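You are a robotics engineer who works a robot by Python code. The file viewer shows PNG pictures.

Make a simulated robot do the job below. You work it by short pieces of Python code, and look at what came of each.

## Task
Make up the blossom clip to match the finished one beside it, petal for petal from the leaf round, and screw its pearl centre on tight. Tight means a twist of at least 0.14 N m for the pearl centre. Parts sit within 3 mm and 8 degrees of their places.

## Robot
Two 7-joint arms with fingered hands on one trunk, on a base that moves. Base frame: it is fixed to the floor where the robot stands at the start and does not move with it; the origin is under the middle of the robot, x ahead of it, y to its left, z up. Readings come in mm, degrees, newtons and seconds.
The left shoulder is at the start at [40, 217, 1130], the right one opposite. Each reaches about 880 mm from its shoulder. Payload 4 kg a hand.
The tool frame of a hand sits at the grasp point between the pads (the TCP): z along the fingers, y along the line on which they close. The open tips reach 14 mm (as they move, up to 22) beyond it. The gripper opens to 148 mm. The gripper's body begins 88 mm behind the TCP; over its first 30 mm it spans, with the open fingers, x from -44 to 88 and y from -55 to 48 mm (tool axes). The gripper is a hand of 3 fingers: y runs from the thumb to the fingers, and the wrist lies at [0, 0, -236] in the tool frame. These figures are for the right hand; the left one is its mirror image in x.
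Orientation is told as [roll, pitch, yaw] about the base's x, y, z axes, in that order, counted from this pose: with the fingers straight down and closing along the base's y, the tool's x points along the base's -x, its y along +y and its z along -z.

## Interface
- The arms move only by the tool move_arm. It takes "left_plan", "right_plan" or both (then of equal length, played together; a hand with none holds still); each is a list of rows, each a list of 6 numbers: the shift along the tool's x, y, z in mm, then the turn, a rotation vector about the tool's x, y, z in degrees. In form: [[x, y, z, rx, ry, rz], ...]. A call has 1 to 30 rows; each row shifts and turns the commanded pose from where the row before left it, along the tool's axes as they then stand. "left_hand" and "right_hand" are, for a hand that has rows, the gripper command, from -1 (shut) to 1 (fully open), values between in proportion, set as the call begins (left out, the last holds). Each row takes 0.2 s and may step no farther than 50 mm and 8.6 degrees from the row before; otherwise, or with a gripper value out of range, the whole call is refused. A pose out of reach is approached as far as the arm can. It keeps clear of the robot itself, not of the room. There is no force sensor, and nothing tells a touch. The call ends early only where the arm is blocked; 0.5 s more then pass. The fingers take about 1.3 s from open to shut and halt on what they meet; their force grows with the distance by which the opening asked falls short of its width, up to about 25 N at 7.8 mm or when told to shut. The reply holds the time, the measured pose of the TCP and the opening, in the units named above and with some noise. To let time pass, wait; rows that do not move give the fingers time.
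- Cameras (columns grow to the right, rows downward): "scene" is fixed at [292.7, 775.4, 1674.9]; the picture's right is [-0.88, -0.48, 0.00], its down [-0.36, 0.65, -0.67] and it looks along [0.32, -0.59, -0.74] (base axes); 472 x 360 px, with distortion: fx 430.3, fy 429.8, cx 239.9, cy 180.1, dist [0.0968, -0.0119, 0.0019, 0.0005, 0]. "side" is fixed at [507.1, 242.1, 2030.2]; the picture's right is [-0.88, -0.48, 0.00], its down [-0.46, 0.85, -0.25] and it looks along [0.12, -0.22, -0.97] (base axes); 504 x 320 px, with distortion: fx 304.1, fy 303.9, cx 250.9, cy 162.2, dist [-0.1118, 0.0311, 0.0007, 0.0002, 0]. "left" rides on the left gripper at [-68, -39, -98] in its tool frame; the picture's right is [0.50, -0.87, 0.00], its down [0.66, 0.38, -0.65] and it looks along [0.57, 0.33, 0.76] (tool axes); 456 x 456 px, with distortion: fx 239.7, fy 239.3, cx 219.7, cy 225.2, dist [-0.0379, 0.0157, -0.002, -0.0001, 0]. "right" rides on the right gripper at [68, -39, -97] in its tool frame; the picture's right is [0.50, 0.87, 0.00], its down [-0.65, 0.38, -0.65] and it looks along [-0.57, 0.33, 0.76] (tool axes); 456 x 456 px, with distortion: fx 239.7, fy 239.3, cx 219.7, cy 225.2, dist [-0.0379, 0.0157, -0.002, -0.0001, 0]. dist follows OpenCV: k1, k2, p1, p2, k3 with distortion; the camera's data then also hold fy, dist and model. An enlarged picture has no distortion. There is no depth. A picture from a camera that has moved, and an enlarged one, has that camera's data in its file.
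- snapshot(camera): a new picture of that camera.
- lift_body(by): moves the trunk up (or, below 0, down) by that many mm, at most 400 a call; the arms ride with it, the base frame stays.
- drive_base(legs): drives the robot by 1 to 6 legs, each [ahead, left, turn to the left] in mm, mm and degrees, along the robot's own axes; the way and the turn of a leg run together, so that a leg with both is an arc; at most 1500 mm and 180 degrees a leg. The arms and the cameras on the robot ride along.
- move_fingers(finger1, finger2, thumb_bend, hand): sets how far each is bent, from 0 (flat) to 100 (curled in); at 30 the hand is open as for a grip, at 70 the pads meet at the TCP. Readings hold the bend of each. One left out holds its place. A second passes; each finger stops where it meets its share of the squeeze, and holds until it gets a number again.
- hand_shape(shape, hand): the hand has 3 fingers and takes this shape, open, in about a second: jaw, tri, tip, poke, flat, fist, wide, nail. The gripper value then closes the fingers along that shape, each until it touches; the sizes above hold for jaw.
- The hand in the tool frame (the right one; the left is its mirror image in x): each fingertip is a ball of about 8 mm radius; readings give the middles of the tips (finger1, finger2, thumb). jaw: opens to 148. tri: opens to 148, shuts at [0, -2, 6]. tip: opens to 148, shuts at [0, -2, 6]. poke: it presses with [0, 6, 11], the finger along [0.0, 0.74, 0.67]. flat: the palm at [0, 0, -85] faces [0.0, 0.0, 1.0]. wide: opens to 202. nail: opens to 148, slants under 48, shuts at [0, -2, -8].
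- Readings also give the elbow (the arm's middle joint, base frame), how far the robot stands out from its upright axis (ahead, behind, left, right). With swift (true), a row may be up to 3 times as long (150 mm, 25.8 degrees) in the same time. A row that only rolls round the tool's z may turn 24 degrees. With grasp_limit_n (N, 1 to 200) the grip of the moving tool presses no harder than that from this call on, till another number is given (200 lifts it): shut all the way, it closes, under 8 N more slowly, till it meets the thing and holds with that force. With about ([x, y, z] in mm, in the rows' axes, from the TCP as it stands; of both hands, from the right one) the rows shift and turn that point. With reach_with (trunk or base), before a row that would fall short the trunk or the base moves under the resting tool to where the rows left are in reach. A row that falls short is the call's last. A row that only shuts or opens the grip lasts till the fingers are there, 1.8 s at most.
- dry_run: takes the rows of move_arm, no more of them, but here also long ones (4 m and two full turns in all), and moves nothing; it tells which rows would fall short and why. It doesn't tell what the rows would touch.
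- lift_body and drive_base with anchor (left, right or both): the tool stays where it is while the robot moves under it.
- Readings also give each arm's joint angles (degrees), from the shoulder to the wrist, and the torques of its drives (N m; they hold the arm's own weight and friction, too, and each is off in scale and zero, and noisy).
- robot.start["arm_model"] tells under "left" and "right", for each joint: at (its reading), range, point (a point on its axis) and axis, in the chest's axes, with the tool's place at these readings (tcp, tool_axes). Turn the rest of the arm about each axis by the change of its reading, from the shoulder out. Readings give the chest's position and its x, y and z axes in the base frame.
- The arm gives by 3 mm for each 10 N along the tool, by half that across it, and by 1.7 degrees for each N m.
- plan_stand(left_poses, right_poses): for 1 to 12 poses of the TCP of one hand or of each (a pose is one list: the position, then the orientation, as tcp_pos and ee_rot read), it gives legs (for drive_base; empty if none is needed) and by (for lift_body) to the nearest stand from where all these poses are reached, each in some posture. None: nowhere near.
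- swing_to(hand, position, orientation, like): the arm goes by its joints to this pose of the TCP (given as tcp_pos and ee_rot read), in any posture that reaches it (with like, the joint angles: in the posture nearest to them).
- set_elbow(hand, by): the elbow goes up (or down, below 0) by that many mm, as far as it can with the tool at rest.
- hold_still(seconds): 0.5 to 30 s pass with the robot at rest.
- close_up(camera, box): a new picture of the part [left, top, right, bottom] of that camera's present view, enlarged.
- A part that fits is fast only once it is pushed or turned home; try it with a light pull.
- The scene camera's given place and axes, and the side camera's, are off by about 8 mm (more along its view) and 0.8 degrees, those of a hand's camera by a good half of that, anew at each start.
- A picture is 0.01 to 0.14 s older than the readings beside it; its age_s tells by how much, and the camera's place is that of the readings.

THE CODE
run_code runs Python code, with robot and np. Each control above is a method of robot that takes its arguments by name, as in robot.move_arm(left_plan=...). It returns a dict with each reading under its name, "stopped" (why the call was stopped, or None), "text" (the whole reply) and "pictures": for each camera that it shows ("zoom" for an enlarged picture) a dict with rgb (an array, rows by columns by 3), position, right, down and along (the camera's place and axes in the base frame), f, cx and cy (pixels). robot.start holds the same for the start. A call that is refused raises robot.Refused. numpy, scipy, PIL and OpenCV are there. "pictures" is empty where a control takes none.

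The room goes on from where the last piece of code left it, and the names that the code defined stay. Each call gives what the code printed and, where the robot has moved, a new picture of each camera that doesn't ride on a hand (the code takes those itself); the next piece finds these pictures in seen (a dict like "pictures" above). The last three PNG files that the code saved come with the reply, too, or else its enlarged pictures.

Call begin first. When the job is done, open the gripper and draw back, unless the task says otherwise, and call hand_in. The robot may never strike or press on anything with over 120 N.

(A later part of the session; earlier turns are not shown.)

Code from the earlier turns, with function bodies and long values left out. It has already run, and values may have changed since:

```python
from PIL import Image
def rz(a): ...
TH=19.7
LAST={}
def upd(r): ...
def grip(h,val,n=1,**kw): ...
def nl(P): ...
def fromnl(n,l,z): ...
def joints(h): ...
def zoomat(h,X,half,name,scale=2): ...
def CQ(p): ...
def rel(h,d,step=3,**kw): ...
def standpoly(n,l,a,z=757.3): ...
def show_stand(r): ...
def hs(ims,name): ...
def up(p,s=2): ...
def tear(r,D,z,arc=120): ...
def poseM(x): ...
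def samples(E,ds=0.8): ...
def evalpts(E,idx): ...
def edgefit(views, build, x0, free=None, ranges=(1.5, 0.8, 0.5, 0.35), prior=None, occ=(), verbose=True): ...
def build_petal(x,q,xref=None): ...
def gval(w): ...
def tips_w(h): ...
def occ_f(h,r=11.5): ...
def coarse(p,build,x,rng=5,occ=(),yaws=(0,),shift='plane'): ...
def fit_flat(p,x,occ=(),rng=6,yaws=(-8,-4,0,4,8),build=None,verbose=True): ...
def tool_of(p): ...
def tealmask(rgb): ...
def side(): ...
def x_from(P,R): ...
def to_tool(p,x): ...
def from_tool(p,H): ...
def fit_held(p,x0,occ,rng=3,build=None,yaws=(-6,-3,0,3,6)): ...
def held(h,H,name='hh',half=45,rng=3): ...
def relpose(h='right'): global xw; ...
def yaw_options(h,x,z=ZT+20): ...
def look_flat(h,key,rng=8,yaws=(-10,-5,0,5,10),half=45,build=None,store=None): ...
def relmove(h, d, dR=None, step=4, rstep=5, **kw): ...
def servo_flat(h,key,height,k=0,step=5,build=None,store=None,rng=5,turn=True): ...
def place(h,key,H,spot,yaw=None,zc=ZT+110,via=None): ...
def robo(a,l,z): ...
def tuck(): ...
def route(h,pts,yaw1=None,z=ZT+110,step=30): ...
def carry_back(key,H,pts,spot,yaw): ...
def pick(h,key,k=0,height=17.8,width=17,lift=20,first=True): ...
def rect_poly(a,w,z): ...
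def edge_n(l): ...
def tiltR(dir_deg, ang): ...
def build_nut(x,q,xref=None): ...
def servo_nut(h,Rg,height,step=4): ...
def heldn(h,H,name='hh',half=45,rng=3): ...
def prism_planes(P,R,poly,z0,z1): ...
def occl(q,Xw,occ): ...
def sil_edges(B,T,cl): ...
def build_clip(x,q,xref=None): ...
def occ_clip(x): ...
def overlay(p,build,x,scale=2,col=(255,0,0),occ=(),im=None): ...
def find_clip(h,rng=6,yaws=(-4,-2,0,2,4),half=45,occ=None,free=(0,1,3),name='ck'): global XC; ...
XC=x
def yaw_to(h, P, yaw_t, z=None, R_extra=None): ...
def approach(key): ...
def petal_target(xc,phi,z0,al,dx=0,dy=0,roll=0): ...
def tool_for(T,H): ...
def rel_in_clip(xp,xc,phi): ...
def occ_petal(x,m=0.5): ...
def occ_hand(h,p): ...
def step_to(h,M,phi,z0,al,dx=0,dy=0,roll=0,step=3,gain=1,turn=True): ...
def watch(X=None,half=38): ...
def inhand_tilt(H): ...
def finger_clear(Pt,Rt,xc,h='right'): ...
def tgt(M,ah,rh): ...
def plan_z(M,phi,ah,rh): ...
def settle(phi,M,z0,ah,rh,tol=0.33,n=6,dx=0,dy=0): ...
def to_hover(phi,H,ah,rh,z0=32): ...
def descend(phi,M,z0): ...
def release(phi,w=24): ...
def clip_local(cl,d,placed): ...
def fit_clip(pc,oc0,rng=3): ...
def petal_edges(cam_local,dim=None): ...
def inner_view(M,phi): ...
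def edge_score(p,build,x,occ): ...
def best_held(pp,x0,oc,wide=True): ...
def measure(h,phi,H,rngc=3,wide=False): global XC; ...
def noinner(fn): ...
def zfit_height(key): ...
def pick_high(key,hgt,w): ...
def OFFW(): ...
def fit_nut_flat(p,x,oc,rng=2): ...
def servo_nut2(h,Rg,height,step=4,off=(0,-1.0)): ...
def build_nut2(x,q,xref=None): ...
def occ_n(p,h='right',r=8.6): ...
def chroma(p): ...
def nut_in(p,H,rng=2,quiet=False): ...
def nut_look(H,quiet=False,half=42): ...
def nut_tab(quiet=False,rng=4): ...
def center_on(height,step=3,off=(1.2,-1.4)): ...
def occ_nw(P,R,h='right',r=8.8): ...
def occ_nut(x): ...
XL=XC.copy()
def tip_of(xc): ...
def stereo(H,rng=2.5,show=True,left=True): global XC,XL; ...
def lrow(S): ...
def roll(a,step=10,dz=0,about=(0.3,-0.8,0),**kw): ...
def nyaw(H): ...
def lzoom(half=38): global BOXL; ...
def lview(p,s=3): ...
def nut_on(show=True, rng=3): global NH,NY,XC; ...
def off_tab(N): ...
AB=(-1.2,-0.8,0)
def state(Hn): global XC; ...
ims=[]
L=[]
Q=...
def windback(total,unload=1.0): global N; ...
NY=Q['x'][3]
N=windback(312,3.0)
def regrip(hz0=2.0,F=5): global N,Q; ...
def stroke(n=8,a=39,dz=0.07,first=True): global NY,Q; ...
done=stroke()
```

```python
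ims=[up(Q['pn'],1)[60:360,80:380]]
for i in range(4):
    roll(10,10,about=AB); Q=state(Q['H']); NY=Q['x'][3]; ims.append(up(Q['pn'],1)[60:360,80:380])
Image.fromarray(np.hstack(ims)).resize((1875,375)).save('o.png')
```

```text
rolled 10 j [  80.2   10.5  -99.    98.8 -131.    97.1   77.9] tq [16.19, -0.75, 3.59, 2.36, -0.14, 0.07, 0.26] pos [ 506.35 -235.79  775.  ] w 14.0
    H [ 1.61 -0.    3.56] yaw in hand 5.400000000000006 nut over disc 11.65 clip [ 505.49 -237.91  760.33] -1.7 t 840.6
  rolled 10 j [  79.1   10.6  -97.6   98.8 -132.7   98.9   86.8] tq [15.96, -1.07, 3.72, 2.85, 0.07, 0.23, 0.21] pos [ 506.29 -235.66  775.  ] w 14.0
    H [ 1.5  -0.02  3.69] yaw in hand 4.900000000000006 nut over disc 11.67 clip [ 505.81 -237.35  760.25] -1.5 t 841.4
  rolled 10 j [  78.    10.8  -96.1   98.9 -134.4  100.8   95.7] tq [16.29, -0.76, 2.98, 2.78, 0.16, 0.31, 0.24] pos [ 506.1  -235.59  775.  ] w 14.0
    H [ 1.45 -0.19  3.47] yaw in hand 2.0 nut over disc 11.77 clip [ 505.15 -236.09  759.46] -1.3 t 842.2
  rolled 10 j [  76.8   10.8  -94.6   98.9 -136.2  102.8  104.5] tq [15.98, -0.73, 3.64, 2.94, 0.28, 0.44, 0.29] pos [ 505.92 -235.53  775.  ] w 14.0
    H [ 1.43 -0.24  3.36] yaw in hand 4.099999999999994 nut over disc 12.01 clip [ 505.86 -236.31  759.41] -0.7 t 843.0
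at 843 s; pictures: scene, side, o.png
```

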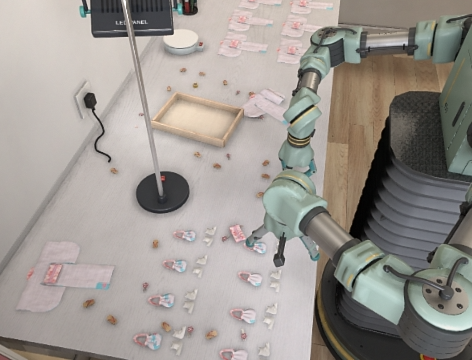

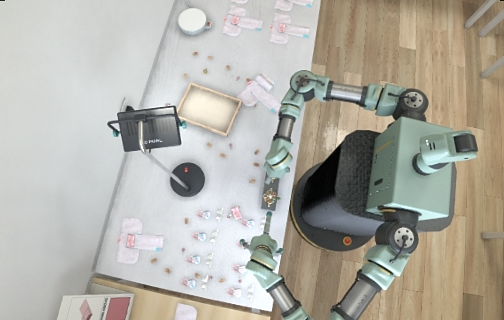

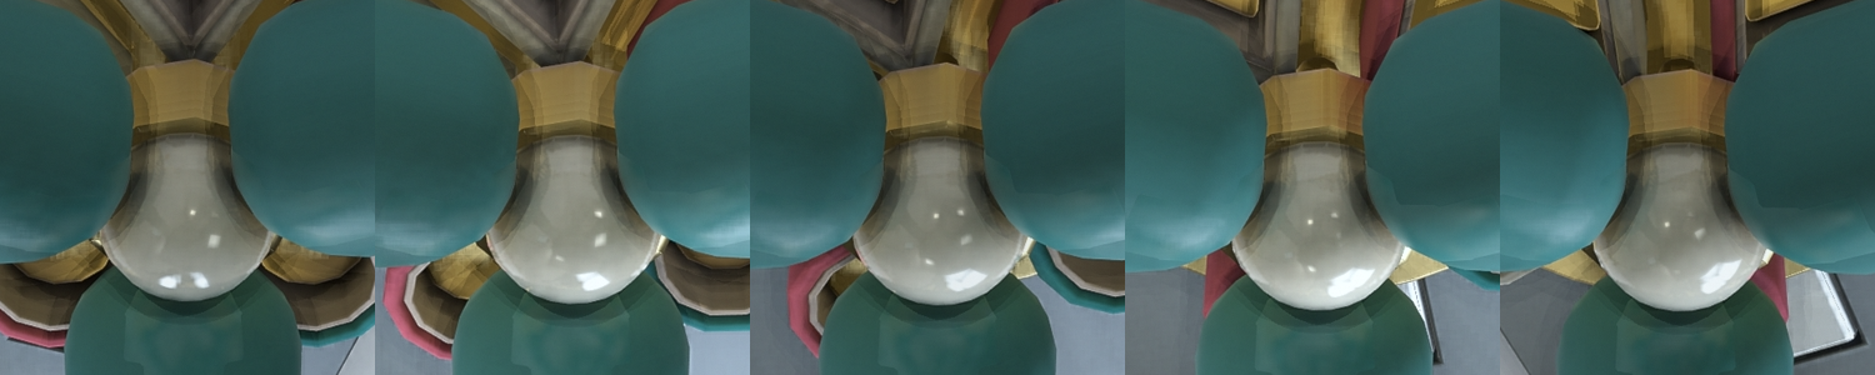

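```python
roll(38,13,dz=.05,about=AB); Q=state(Q['H']); NY=Q['x'][3]
N=windback(312,1.2)
def model_nut():
    X=fromnl(508,-130,759.3); pc=zoomat('right',X+[0,0,8],70,'mm',0); xc=np.r_[X,XC[3],0,0]; oh=occ_nw(*tool_of(pc)); oc=oh+occ_nut(np.r_[X+[0,0,11],0,0,0])
    xc=coarse(pc,build_clip,xc,6,oc+occ_clip(xc),(0,),shift='ray'); oc=oh+occ_nut(np.r_[xc[:3]+[0,0,11],0,0,0]); xc=edgefit([pc],build_clip,xc,free=[0,1,2,3],occ=oc+occ_clip(xc),ranges=(1.2,.8,.5,.35),verbose=False)
    cn=chroma(pc); x0=coarse(cn,build_nut2,np.r_[xc[:3]+[0,0,11],0,0,0],3,oh,(0,),shift='ray'); best=None
    for dy in(-10,0,10):
        x=x0.copy(); x[3]+=dy; x=edgefit([cn,pc],build_nut2,x,free=[0,1,2,3],occ=oh,ranges=(.45,.3,.25),verbose=False); s=edge_score(cn,build_nut2,x,oh)+edge_score(pc,build_nut2,x,oh)
        if best is None or s>best[0]: best=(s,x)
    x=best[1]; o=CQ(pc)['position']; u=x[:3]-o; t=(xc[:2]-o[:2])@u[:2]/(u[:2]@u[:2]); Qp=o+u*t
    print('  model nut over disc',(Qp[2]-xc[2]).round(2),'side',np.linalg.norm(Qp[:2]-xc[:2]).round(2),'yaw-clip',((x[3]-xc[3])%30).round(1),'clip',nl(xc[:3]),(xc[3]-TH).round(1),'cam',nl(o))
    im=overlay(pc,build_clip,xc,2,occ=oc+occ_clip(xc)); return overlay(pc,build_nut2,x,2,col=(255,255,0),im=im,occ=oh)
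im=model_nut(); hs([N['im'],im],'o.png')
```

```text
rolled 38 j [  72.3   10.8  -88.7   98.7 -143.6  110.5  137.2] tq [16.71, -1.65, 3.59, 2.77, -0.19, 0.25, 0.29] pos [ 507.23 -233.34  774.4 ] w 14.0
    H [ 1.51 -0.01  3.37] yaw in hand 5.0 nut over disc 12.04 clip [ 505.63 -234.63  759.92] -0.4 t 844.3
  rolled -104.0 j [  84.6    9.9 -103.6   99.7 -125.6   91.5   45.5] tq [18.95, -0.36, 3.83, 1.88, -0.11, 0.0, 0.17] pos [ 504.47 -235.12  781.7 ] w 34.0
  rolled -104.0 j [  93.8    6.4 -115.9   98.8 -111.7   75.7  -52.2] tq [19.27, 0.43, 3.66, 1.15, -0.07, -0.07, 0.21] pos [ 506.58 -234.28  781.2 ] w 34.0
  rolled -104.0 j [  99.6    2.9 -124.    99.1 -102.5   65.1 -152.7] tq [19.25, 1.35, 3.35, 0.95, -0.01, 0.04, 0.17] pos [ 504.98 -233.7   780.4 ] w 34.0
  nut bottom over disc 11.89 side 0.09 yaw-clip 26.9 in tool [0.34 0.01 9.14] clip [ 505.63 -233.21  759.55] -0.9 t 852.2
   off (array([ 0.82,  0.  , -0.  ]), np.float64(9.141809918152777)) yaw 312.7
  model nut over disc 10.85 side 0.0 yaw-clip 4.1 clip [ 505.81 -128.58  758.73] -1.0 cam [ 423.35 -205.93  887.48]
at 852 s; pictures: scene, side, o.png
```

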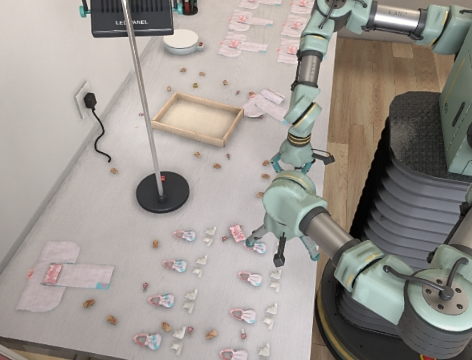

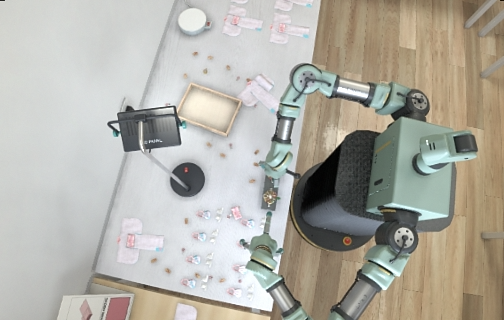

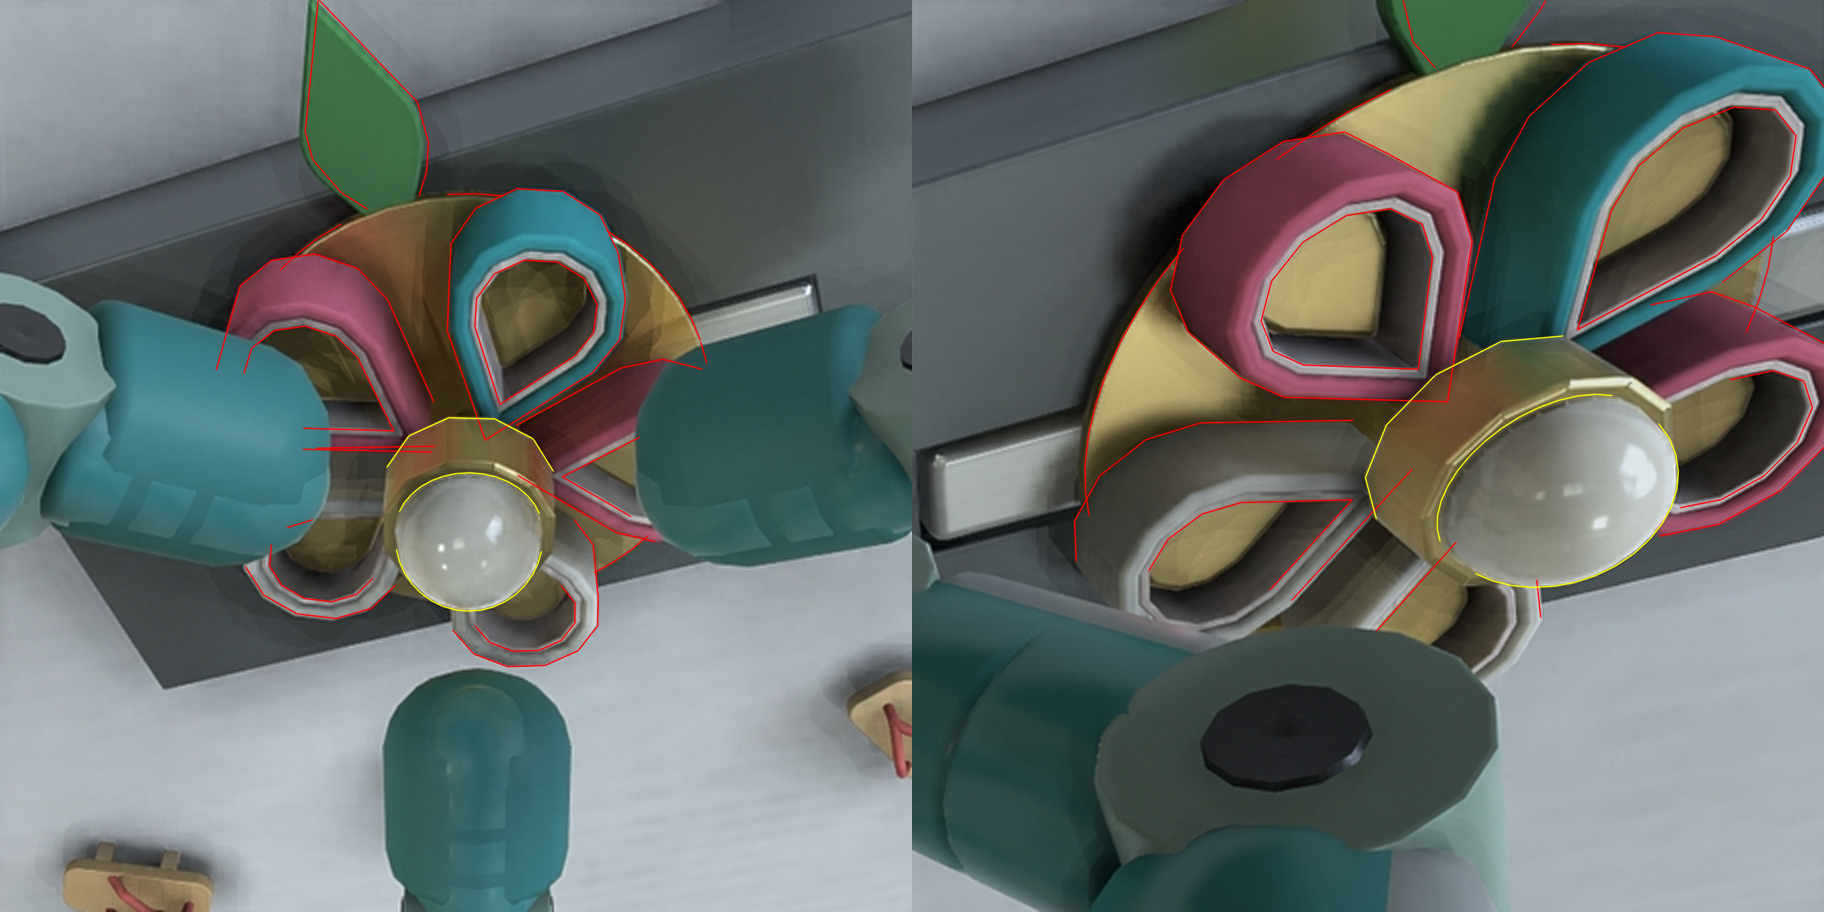

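```python
def stroke2(total=312,a=39,dz=0.07):
    global Q,NY
    done=0; y0=nyaw(Q['H']); fine=0; bad=0; acc=0
    while done<total-1:
        s=min(10 if fine else a,total-done); roll(s,13,dz=dz*s/39,about=AB); done+=s; Q=state(Q['H']); NY=Q['x'][3]; y=nyaw(Q['H']); sl=(y-y0+15)%30-15; y0=y
        if abs(Q['xc'][3]-TH+1.2)>2.2: print('HALT clip turned'); return done,True
        if fine:
            acc+=sl; fine-=1
            if acc<-12: print('HALT seated, slip',acc); return done,True
        elif abs(sl)>5: fine=2; acc=0
    return done,False
regrip(2.4); done,seated=stroke2(); print(done,seated)
if not seated: N=windback(done,1.2); im=N['im']
else: im=Q['im']
hs([im,watch(XL[:3]+[0,0,13])],'o.png')
```

```text
nut bottom over disc 11.78 side 0.08 yaw-clip 26.9 in tool [ 1.27 -1.19  4.52] clip [ 506.02 -232.13  760.46] -0.9 t 854.2
  gripped 12.9
    H [ 1.45 -1.35  1.61] yaw in hand 28.700000000000003 nut over disc 11.26 clip [ 505.73 -232.07  760.31] -0.2 t 856.2
  rolled 39 j [  97.1    3.8 -122.    98.3 -105.9   68.1 -114.7] tq [18.3, 1.21, 2.74, 0.96, -0.19, 0.24, 0.25] pos [ 506.91 -233.34  773.6 ] w 12.9
    H [1.29 0.2  2.82] yaw in hand 7.099999999999994 nut over disc 11.72 clip [ 507.47 -232.79  759.55] -1.3 t 857.5
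  rolled 10 j [  96.6    4.1 -121.3   98.1 -106.6   69.2 -105.2] tq [17.65, 0.44, 2.65, 0.24, -0.19, 0.31, 0.27] pos [ 507.03 -233.59  773.4 ] w 13.0
    H [1.24 0.2  2.78] yaw in hand 8.5 nut over disc 11.68 clip [ 507.33 -233.65  759.21] -1.5 t 858.3
  rolled 10 j [  96.1    4.6 -120.5   98.4 -107.6   69.9  -95.4] tq [17.64, 0.21, 2.56, 0.66, -0.16, 0.17, 0.16] pos [ 507.57 -233.89  775.4 ] w 13.3
    H [1.06 0.2  3.09] yaw in hand 8.599999999999994 nut over disc 11.67 clip [ 506.27 -234.8   758.97] -1.4 t 859.1
  rolled 39 j [  93.5    5.9 -116.7   98.2 -111.8   75.   -57.9] tq [17.33, -0.54, 3.84, 1.03, -0.33, -0.19, 0.28] pos [ 508.   -234.15  775.6 ] w 13.4
    H [0.64 0.17 3.55] yaw in hand 8.599999999999994 nut over disc 11.88 clip [ 507.98 -234.77  758.66] -1.7 t 860.4
  rolled 39 j [  90.7    7.5 -112.7   98.5 -115.8   79.9  -21.1] tq [16.82, 0.23, 3.73, 1.8, -0.05, 0.19, 0.27] pos [ 506.41 -235.92  775.1 ] w 13.3
    H [ 1.29 -0.11  3.66] yaw in hand 5.900000000000006 nut over disc 11.5 clip [ 508.38 -236.64  759.24] -0.8 t 861.7
  rolled 39 j [  87.5    8.9 -108.4   98.9 -120.9   85.4   15.8] tq [17.68, 0.27, 3.72, 1.39, -0.29, 0.38, 0.24] pos [ 507.5  -237.05  775.8 ] w 13.3
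    H [0.69 0.02 4.14] yaw in hand 9.900000000000006 nut over disc 10.96 clip [ 508.08 -237.73  760.62] -1.6 t 862.9
  rolled 39 j [  82.6   10.  -102.3   98.6 -127.5   93.2   50.7] tq [17.0, 0.43, 3.54, 2.09, -0.31, 0.21, 0.23] pos [ 506.97 -236.44  775.8 ] w 13.3
    H [0.57 0.13 4.22] yaw in hand 2.9000000000000057 nut over disc 11.3 clip [ 506.67 -237.38  759.43] -0.9 t 864.1
  rolled 10 j [  81.4   10.4 -100.7   98.8 -129.2   94.8   60.1] tq [16.96, -0.23, 4.37, 2.34, -0.28, -0.21, 0.24] pos [ 506.72 -236.24  775.8 ] w 13.3
    H [0.64 0.06 4.29] yaw in hand 0.5 nut over disc 11.1 clip [ 505.46 -237.67  759.94] -0.5 t 864.8
  rolled 10 j [  80.3   10.6  -99.3   98.9 -130.8   96.6   69.1] tq [16.16, -0.51, 3.39, 2.61, -0.04, 0.22, 0.26] pos [ 506.53 -236.17  775.1 ] w 13.3
    H [ 0.68 -0.02  4.23] yaw in hand 3.0999999999999943 nut over disc 11.09 clip [ 505.36 -236.96  761.06] -1.6 t 865.6
  rolled 39 j [  75.9   11.   -93.6   99.  -137.6  103.9  103.8] tq [16.68, -1.2, 3.15, 2.38, -0.16, 0.07, 0.27] pos [ 504.75 -235.53  775.2 ] w 13.3
    H [ 0.98 -0.14  3.94] yaw in hand 4.800000000000011 nut over disc 11.26 clip [ 505.   -236.49  758.47] -1.1 t 866.9
  rolled 38 j [  71.4   10.8  -87.6   98.7 -145.   111.8  136.2] tq [15.87, -1.58, 3.11, 2.67, -0.07, 0.32, 0.26] pos [ 505.61 -234.89  775.  ] w 13.3
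    H [ 0.92 -0.15  3.85] yaw in hand 5.400000000000006 nut over disc 11.67 clip [ 506.08 -234.78  758.13] -0.5 t 868.1
312 False
  rolled -104.0 j [  84.5   10.  -103.6   99.7 -125.8   91.5   45.5] tq [19.01, -0.29, 3.86, 2.06, -0.09, -0.06, 0.21] pos [ 504.44 -236.38  782.3 ] w 34.1
  rolled -104.0 j [  93.7    6.5 -116.    99.  -111.9   75.6  -52.1] tq [19.13, -0.1, 4.06, 1.69, -0.03, 0.08, 0.2] pos [ 507.52 -235.78  780.9 ] w 34.1
  rolled -104.0 j [  99.6    3.  -124.1   99.1 -102.6   64.9 -152.6] tq [18.65, 0.28, 3.36, 0.7, -0.01, 0.02, 0.16] pos [ 505.2  -233.68  780.8 ] w 34.1
  nut bottom over disc 11.25 side 0.08 yaw-clip 25.2 in tool [ 0.97  0.41 10.15] clip [ 505.53 -232.17  760.41] -0.7 t 877.1
   off (array([0.69, 0.74, 0.  ]), np.float64(10.145961199495627)) yaw 312.7
at 877 s; pictures: scene, side, o.png
```

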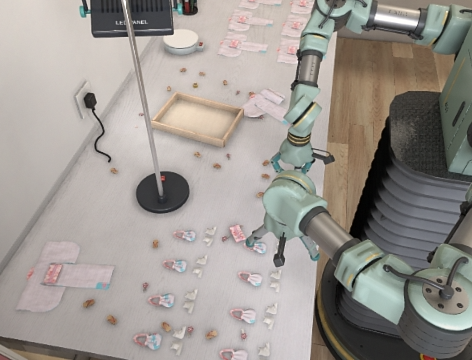

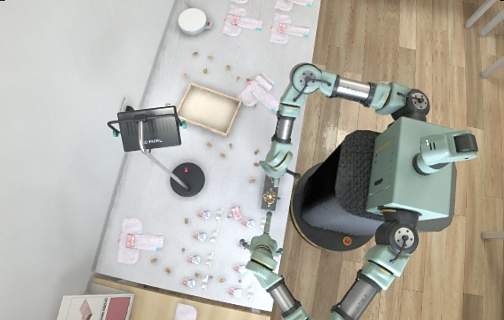

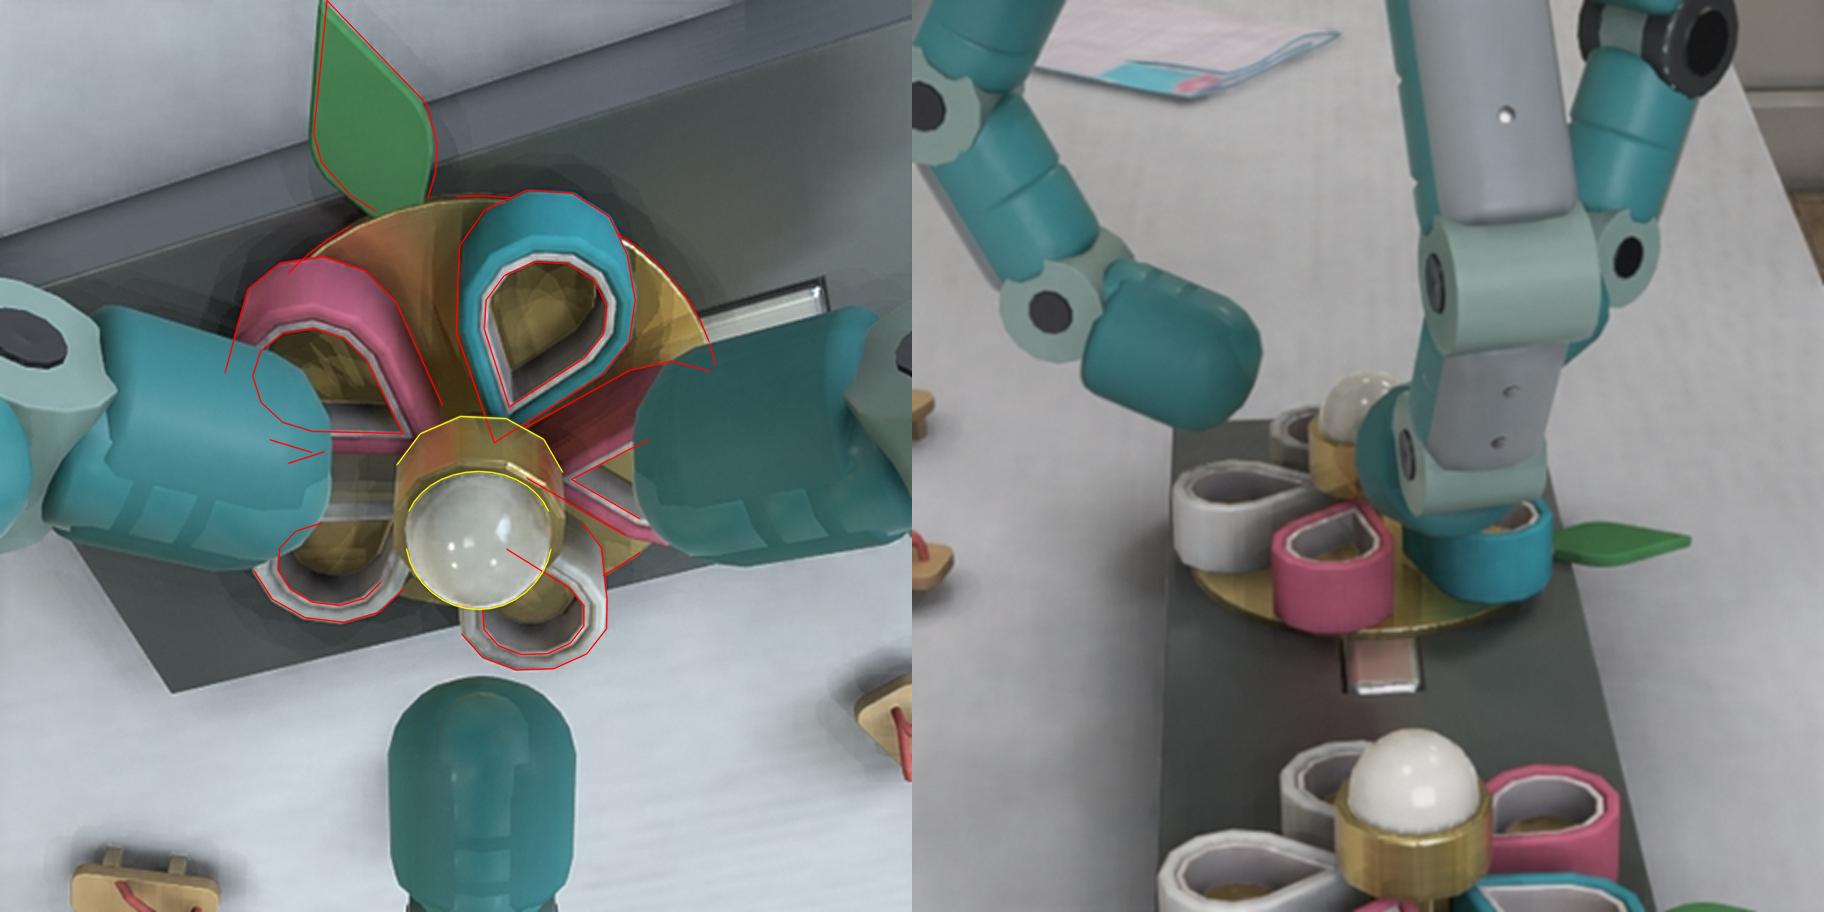

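```python
def tq7(): return LAST['right_joint torques'][6]
def stroke3(total=312,a=20,dz=0.035,lim=0.35):
    global Q,NY
    done=0; y0=nyaw(Q['H']); fine=0; acc=0
    while done<total-1:
        s=min(8 if fine else a,total-done); roll(s,10,dz=dz*s/20,about=AB); done+=s; t=tq7(); Q=state(Q['H']); NY=Q['x'][3]; y=nyaw(Q['H']); sl=(y-y0+15)%30-15; y0=y
        if abs(Q['xc'][3]-TH+1.2)>2.4: print('HALT clip turned'); return done,True
        if t>lim: print('HALT torque',t); return done,True
        if fine:
            acc+=sl; fine-=1
            if acc<-10: print('HALT seated, slip',acc); return done,True
        elif abs(sl)>5.5: fine=2; acc=0
    return done,False
regrip(2.2); done,seated=stroke3(); print(done,seated)
if not seated: N=windback(done,1.2); im=N['im']
else: im=Q['im']
hs([im,watch(XL[:3]+[0,0,13])],'o.png')
```

```text
nut bottom over disc 11.22 side 0.17 yaw-clip 24.7 in tool [ 0.07 -1.08  4.96] clip [ 506.02 -233.52  759.54] -0.8 t 879.4
  gripped 15.4
    H [-1.04 -0.24  3.75] yaw in hand 7.5 nut over disc 10.82 clip [ 507.29 -234.78  759.73] -0.5 t 881.6
  rolled 20 j [  97.7    3.1 -123.5   98.3 -104.9   66.  -132.8] tq [18.12, 0.27, 3.34, 0.98, -0.25, -0.03, 0.29] pos [ 506.31 -233.54  771.5 ] w 14.9
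    H [ 0.79 -0.41  1.25] yaw in hand 14.400000000000006 nut over disc 11.24 clip [ 506.22 -232.9   759.9 ] -1.9 t 882.7
  rolled 8 j [  97.3    3.3 -122.9   98.1 -105.3   66.9 -125.3] tq [17.79, 1.09, 3.28, 0.65, -0.17, 0.2, 0.28] pos [ 506.5  -233.61  771.6 ] w 14.8
    H [ 0.96 -0.43  1.28] yaw in hand 15.300000000000011 nut over disc 11.25 clip [ 507.15 -233.35  759.97] -1.9 t 883.5
  rolled 8 j [  96.9    3.5 -122.4   97.9 -105.8   67.7 -117.8] tq [17.82, 1.17, 3.29, 0.78, -0.23, 0.27, 0.34] pos [ 507.53 -233.98  771.5 ] w 14.8
    H [ 1.   -0.41  1.22] yaw in hand 15.099999999999994 nut over disc 11.28 clip [ 506.94 -233.15  760.39] -1.8 t 884.3
  rolled 20 j [  94.6    4.9 -119.3   98.  -109.6   71.7  -98.7] tq [18.13, 0.62, 3.59, 0.52, -0.07, -0.08, 0.21] pos [ 507.61 -233.16  772.9 ] w 14.9
    H [ 0.99 -0.76  1.7 ] yaw in hand 16.099999999999994 nut over disc 11.0 clip [ 508.44 -233.63  760.39] -2.0 t 885.4
  rolled 20 j [  93.3    5.6 -117.5   97.6 -111.    74.1  -80.3] tq [18.65, -0.77, 3.57, 0.4, -0.14, -0.02, 0.25] pos [ 507.86 -233.36  772.9 ] w 14.7
    H [ 0.89 -0.66  1.86] yaw in hand 15.800000000000011 nut over disc 10.5 clip [ 507.74 -233.87  760.31] -2.4 t 886.4
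  rolled 20 j [  92.     6.5 -115.6   98.  -113.4   76.2  -60.9] tq [18.0, -0.12, 3.75, 0.82, -0.19, 0.02, 0.22] pos [ 508.75 -234.74  772.9 ] w 14.1
    H [ 0.85 -0.65  2.22] yaw in hand 14.800000000000011 nut over disc 10.95 clip [ 509.18 -234.85  757.66] -1.7 t 887.4
  rolled 20 j [  90.6    7.2 -113.7   98.1 -115.8   78.8  -41.6] tq [18.49, 0.54, 3.54, 1.53, -0.26, -0.05, 0.24] pos [ 508.6  -235.74  773.1 ] w 14.1
    H [ 0.83 -0.69  2.27] yaw in hand 14.099999999999994 nut over disc 11.05 clip [ 508.94 -235.59  757.93] -1.9 t 888.6
  rolled 20 j [  89.     7.9 -111.5   98.2 -118.    81.5  -23. ] tq [17.83, -0.33, 4.1, 1.04, -0.21, -0.02, 0.27] pos [ 507.44 -235.12  772.8 ] w 14.1
    H [ 1.07 -0.59  2.14] yaw in hand 13.400000000000006 nut over disc 10.72 clip [ 508.95 -235.15  758.54] -1.8 t 889.5
  rolled 20 j [  87.3    8.5 -109.2   98.2 -120.3   84.5   -4.5] tq [17.83, 0.91, 3.65, 1.53, -0.36, 0.23, 0.18] pos [ 506.93 -235.36  772.8 ] w 14.5
    H [ 1.04 -0.58  2.49] yaw in hand 12.400000000000006 nut over disc 10.09 clip [ 507.26 -235.8   760.62] -2.0 t 890.5
  rolled 20 j [  85.5    9.1 -106.8   98.4 -123.2   87.6   14.6] tq [17.83, -0.34, 4.22, 1.87, 0.0, 0.11, 0.26] pos [ 507.09 -237.01  773.2 ] w 14.6
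    H [ 1.29 -0.25  2.37] yaw in hand 11.900000000000006 nut over disc 10.23 clip [ 508.16 -237.44  759.55] -1.9 t 891.6
  rolled 20 j [  83.5    9.8 -104.2   98.7 -126.2   90.6   33.1] tq [18.18, 0.46, 4.21, 2.03, -0.34, 0.19, 0.3] pos [ 507.15 -237.14  773.2 ] w 14.6
    H [ 1.15 -0.28  2.39] yaw in hand 12.800000000000011 nut over disc 10.08 clip [ 507.09 -237.37  759.57] -1.2 t 892.7
  rolled 20 j [  81.5   10.1 -101.5   98.5 -129.    94.2   50.9] tq [17.97, 0.31, 4.15, 1.98, -0.11, 0.25, 0.29] pos [ 506.51 -237.12  773.2 ] w 14.6
    H [ 0.77 -0.07  2.74] yaw in hand 7.900000000000006 nut over disc 10.58 clip [ 505.82 -238.13  759.05] -1.3 t 893.7
  rolled 20 j [  79.3   10.4  -98.7   98.6 -132.5   97.8   69.4] tq [17.63, -0.23, 4.4, 2.56, -0.4, 0.07, 0.27] pos [ 506.65 -236.75  773.  ] w 14.9
    H [ 1.22 -0.08  2.35] yaw in hand 10.300000000000011 nut over disc 10.63 clip [ 506.41 -236.03  758.25] -2.6 t 894.7
  rolled 20 j [  76.9   10.9  -95.5   98.6 -135.6  101.3   86.7] tq [17.54, 0.41, 4.15, 2.02, -0.38, 0.4, 0.33] pos [ 506.01 -235.56  772.2 ] w 15.0
    H [1.28 0.03 2.49] yaw in hand 5.299999999999997 nut over disc 10.35 clip [ 506.42 -236.54  760.48] -2.5 t 895.7
  rolled 20 j [  74.7   11.   -92.3   98.5 -139.2  105.4  104.2] tq [16.0, -0.77, 2.66, 2.75, 0.12, 0.67, 0.28] pos [ 506.7  -234.53  774.6 ] w 15.0
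    H [2.35 0.42 3.47] yaw in hand 20.900000000000006 nut over disc 10.36 clip [ 505.59 -235.78  758.96] -2.4 t 896.7
  rolled 8 j [  73.8   11.   -91.1   98.5 -140.8  107.   111.1] tq [16.23, 0.05, 3.38, 2.85, 0.04, 0.55, 0.34] pos [ 506.84 -235.01  774.8 ] w 15.0
    H [2.24 0.82 3.65] yaw in hand 14.200000000000003 nut over disc 10.82 clip [ 504.19 -236.34  758.89] -1.1 t 897.5
  rolled 8 j [  72.9   10.9  -89.9   98.5 -142.4  108.7  117.9] tq [16.02, -1.49, 3.4, 2.98, 0.08, 0.37, 0.3] pos [ 505.57 -235.61  774.1 ] w 14.2
    H [2.29 0.63 4.  ] yaw in hand 9.200000000000003 nut over disc 11.01 clip [ 505.04 -235.08  759.62] -1.1 t 898.4
HALT seated, slip -11.700000000000003
292 True
at 898 s; pictures: scene, side, o.png
```

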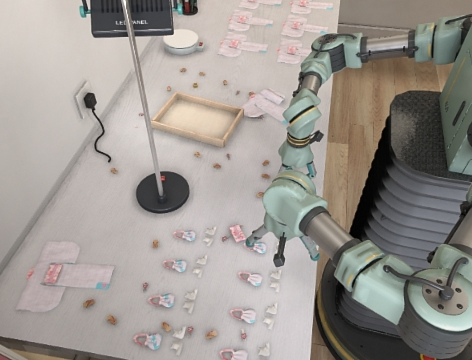

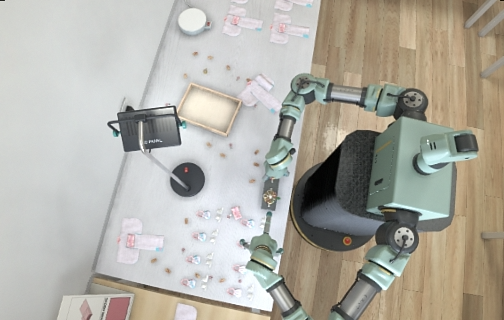

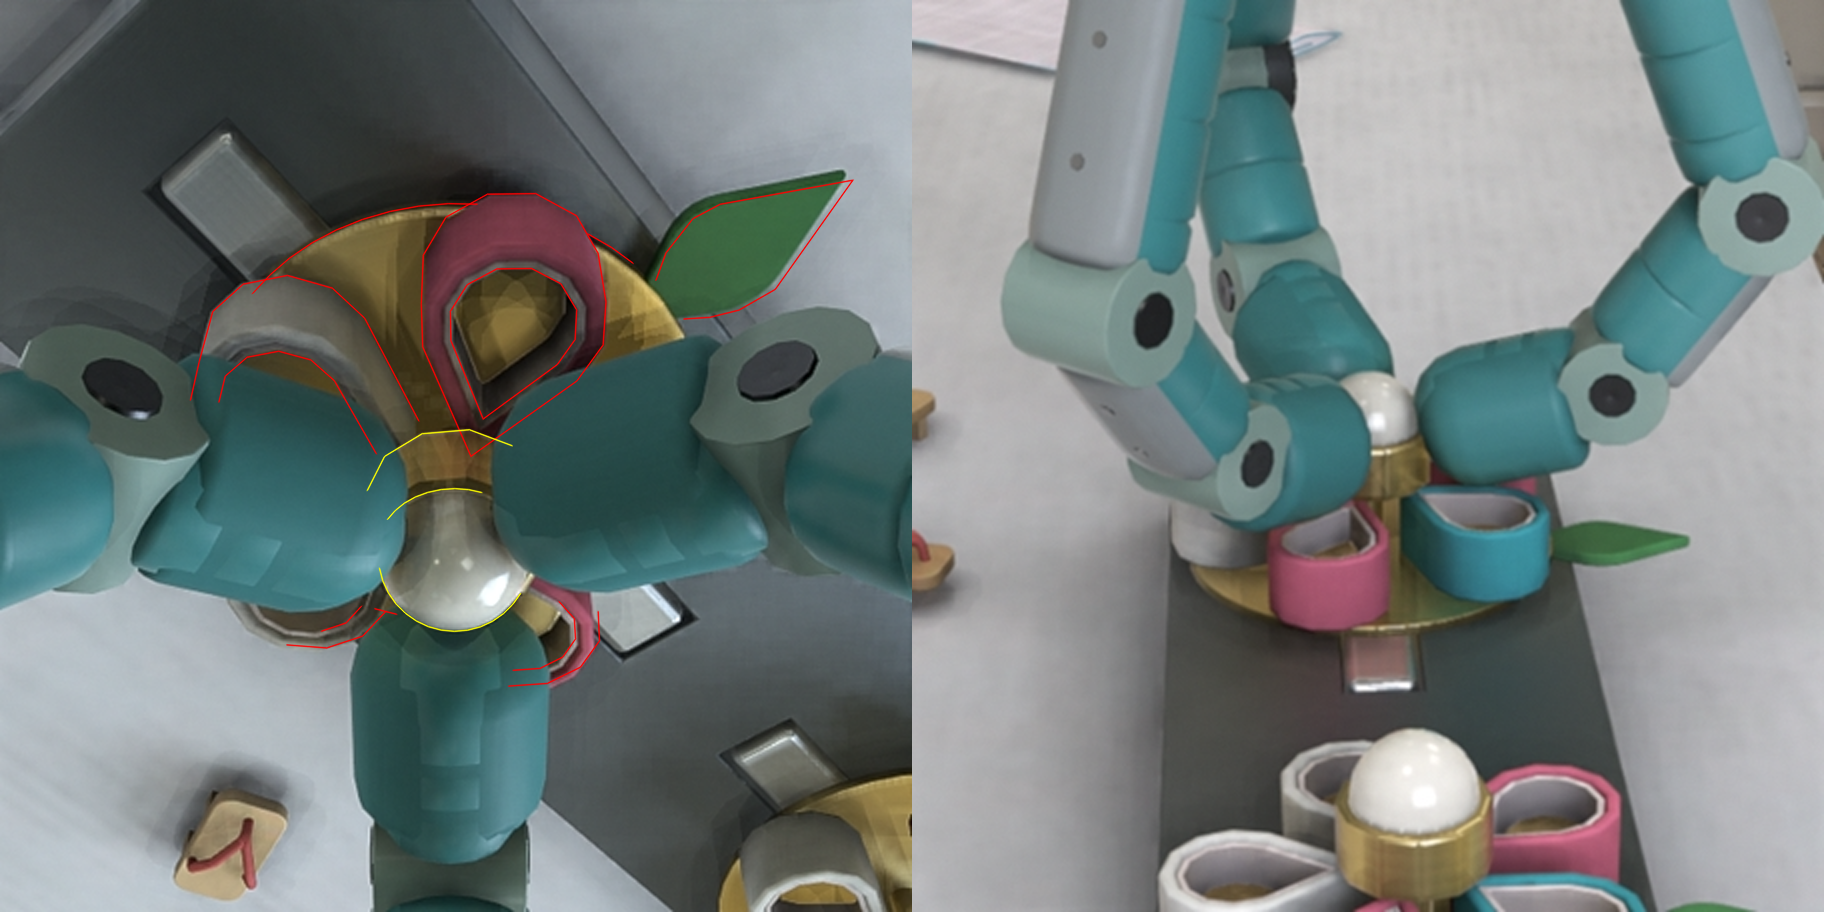

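```python
N=windback(240,1.8)
for i in range(2): N=nut_on()
im=model_nut(); hs([N['im'],watch(XL[:3]+[0,0,13])],'o.png'); print(joints('right'))
```

```text
rolled -80.0 j [  83.1   10.3 -102.2   99.3 -127.4   93.3   48.2] tq [18.75, -0.03, 4.63, 1.6, -0.03, 0.01, 0.17] pos [ 506.28 -237.78  780.3 ] w 34.0
  rolled -80.0 j [  90.8    7.7 -112.5   98.6 -116.    80.1  -26.1] tq [19.45, 0.14, 4.25, 1.05, -0.02, -0.04, 0.21] pos [ 507.43 -235.75  778.6 ] w 34.0
  rolled -80.0 j [  96.5    4.8 -120.2   98.5 -107.2   70.1 -102.6] tq [19.42, 0.91, 3.41, 1.53, -0.14, -0.04, 0.17] pos [ 509.   -234.61  780.7 ] w 34.0
  nut bottom over disc 10.62 side 0.29 yaw-clip 14.8 in tool [ 0.72 -1.54 10.48] clip [ 506.6  -233.84  761.17] -2.0 t 905.8
   off (array([-0.96, -0.03, -0.  ]), np.float64(10.482338054136187)) yaw 260.7
  nut bottom over disc 10.61 side 0.31 yaw-clip 14.9 in tool [ 0.72 -1.54 10.48] clip [ 506.59 -233.83  761.22] -2.0 t 905.8
  nut bottom over disc 10.6 side 0.31 yaw-clip 14.8 in tool [ 0.73 -1.54 10.47] clip [ 506.58 -233.82  761.23] -2.0 t 905.8
  model nut over disc -0.01 side 0.7 yaw-clip 14.1 clip [ 506.31 -128.47  760.32] -1.0 cam [ 478.65 -153.03  889.08]
[  96.5    4.8 -120.2   98.5 -107.2   70.1 -102.6]
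at 906 s; pictures: scene, side, o.png
```

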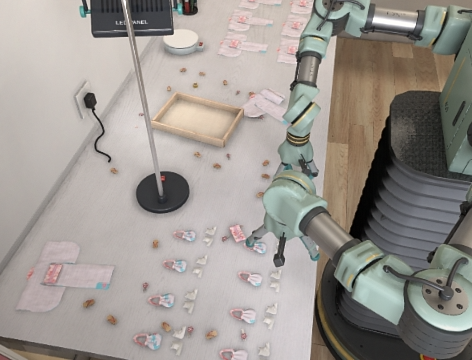

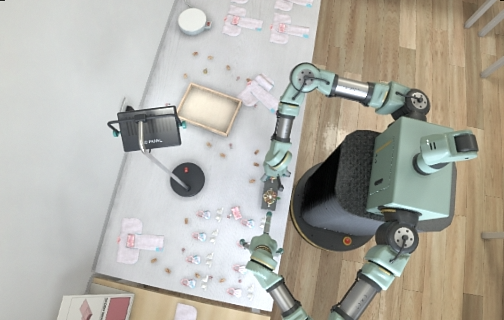

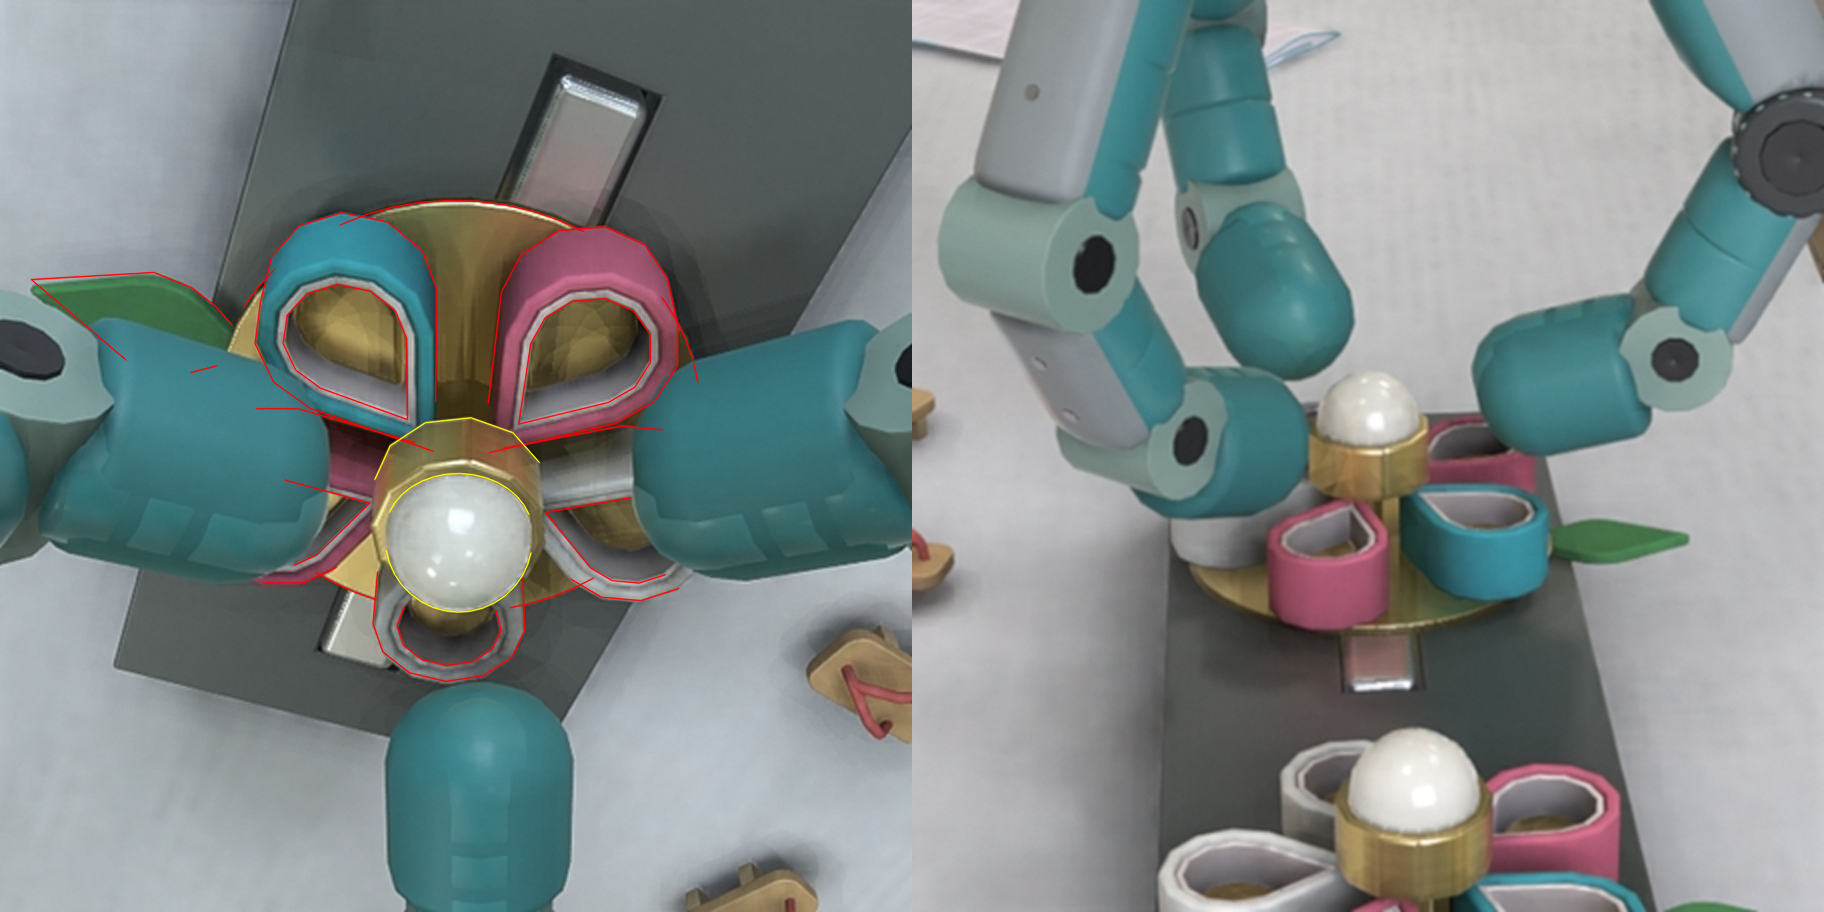

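```python
Y0=(N['x'][3]-TH)%30; print('nut yaw',Y0)
roll(-7,7,about=AB); N=nut_on(); REF=lzoom()
regrip(2.0,15); print(LAST['right_joint torques'])
def nabs(Q): return round((Q['x'][3]-TH)%30,1)
def tighten(n,a=4,dz=0,stop=0.48):
    global Q,NY
    for i in range(n):
        r=upd(robot.move_arm(right_plan=[[0,0,dz,0,0,a]],about=list(AB))); t=tq7(); j1=LAST['right_joint torques'][0]; w=LAST['right_gripper_width']
        Q=state(Q['H']); NY=Q['x'][3]; print('  tq7',t,'j1',j1,'w',w,'nut yaw',nabs(Q),'hand yaw',round((LAST['right_ee_rot'][2]-TH)%360,1))
        if t>stop or abs(Q['xc'][3]-TH+1.5)>2.5: break
print('nut yaw',nabs(Q)); tighten(6)
im=np.hstack([lview(REF),lview(lzoom())]); Image.fromarray(im).save('w.png'); Image.fromarray(Q['im']).save('o.png')
```

```text
nut yaw 12.767217305990613
  rolled -7 j [  96.8    4.6 -120.7   98.4 -106.5   69.5 -109.5] tq [18.71, 0.45, 3.71, 0.5, -0.09, 0.05, 0.13] pos [ 509.13 -234.55  780.4 ] w 34.0
  nut bottom over disc 10.53 side 0.25 yaw-clip 14.8 in tool [ 0.91 -1.93 10.2 ] clip [ 508.11 -234.02  759.62] -2.1 t 906.5
  nut bottom over disc 10.49 side 0.21 yaw-clip 14.8 in tool [1.37 0.14 3.87] clip [ 506.7  -233.91  759.57] -1.6 t 909.4
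  gripped 12.8
    H [1.03 0.09 2.26] yaw in hand 14.7 nut over disc 10.58 clip [ 508.35 -232.99  759.59] -1.7 t 911.5
[18.13, 0.17, 3.32, 0.4, -0.13, -0.01, 0.18]
nut yaw 13.0
    H [ 1.31 -0.08  2.29] yaw in hand 12.399999999999999 nut over disc 10.62 clip [ 506.96 -233.89  760.48] -2.4 t 912.2
  tq7 0.28 j1 17.85 w 12.9 nut yaw 11.8 hand yaw 264.1
    H [ 1.23 -0.09  2.35] yaw in hand 10.5 nut over disc 10.7 clip [ 507.17 -232.36  760.05] -2.1 t 913.1
  tq7 0.31 j1 17.89 w 12.8 nut yaw 9.8 hand yaw 260.2
    H [ 1.09 -0.11  2.36] yaw in hand 11.600000000000001 nut over disc 10.67 clip [ 507.95 -231.85  760.14] -2.3 t 913.8
  tq7 0.29 j1 17.86 w 12.8 nut yaw 4.6 hand yaw 256.3
    H [ 1.08 -0.12  2.33] yaw in hand 11.3 nut over disc 10.53 clip [ 507.89 -233.51  758.69] -2.2 t 914.5
  tq7 0.34 j1 17.54 w 12.8 nut yaw 0.9 hand yaw 252.3
    H [ 1.05 -0.08  2.5 ] yaw in hand 9.600000000000001 nut over disc 10.73 clip [ 507.4  -234.14  759.41] -2.3 t 915.6
  tq7 0.34 j1 18.25 w 12.4 nut yaw 28.4 hand yaw 247.9
    H [ 1.18 -0.08  2.47] yaw in hand 8.899999999999999 nut over disc 10.72 clip [ 509.17 -233.5   758.88] -2.6 t 916.1
  tq7 0.27 j1 17.86 w 12.4 nut yaw 25.4 hand yaw 244.4
at 916 s; pictures: scene, side, w.png, o.png
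```

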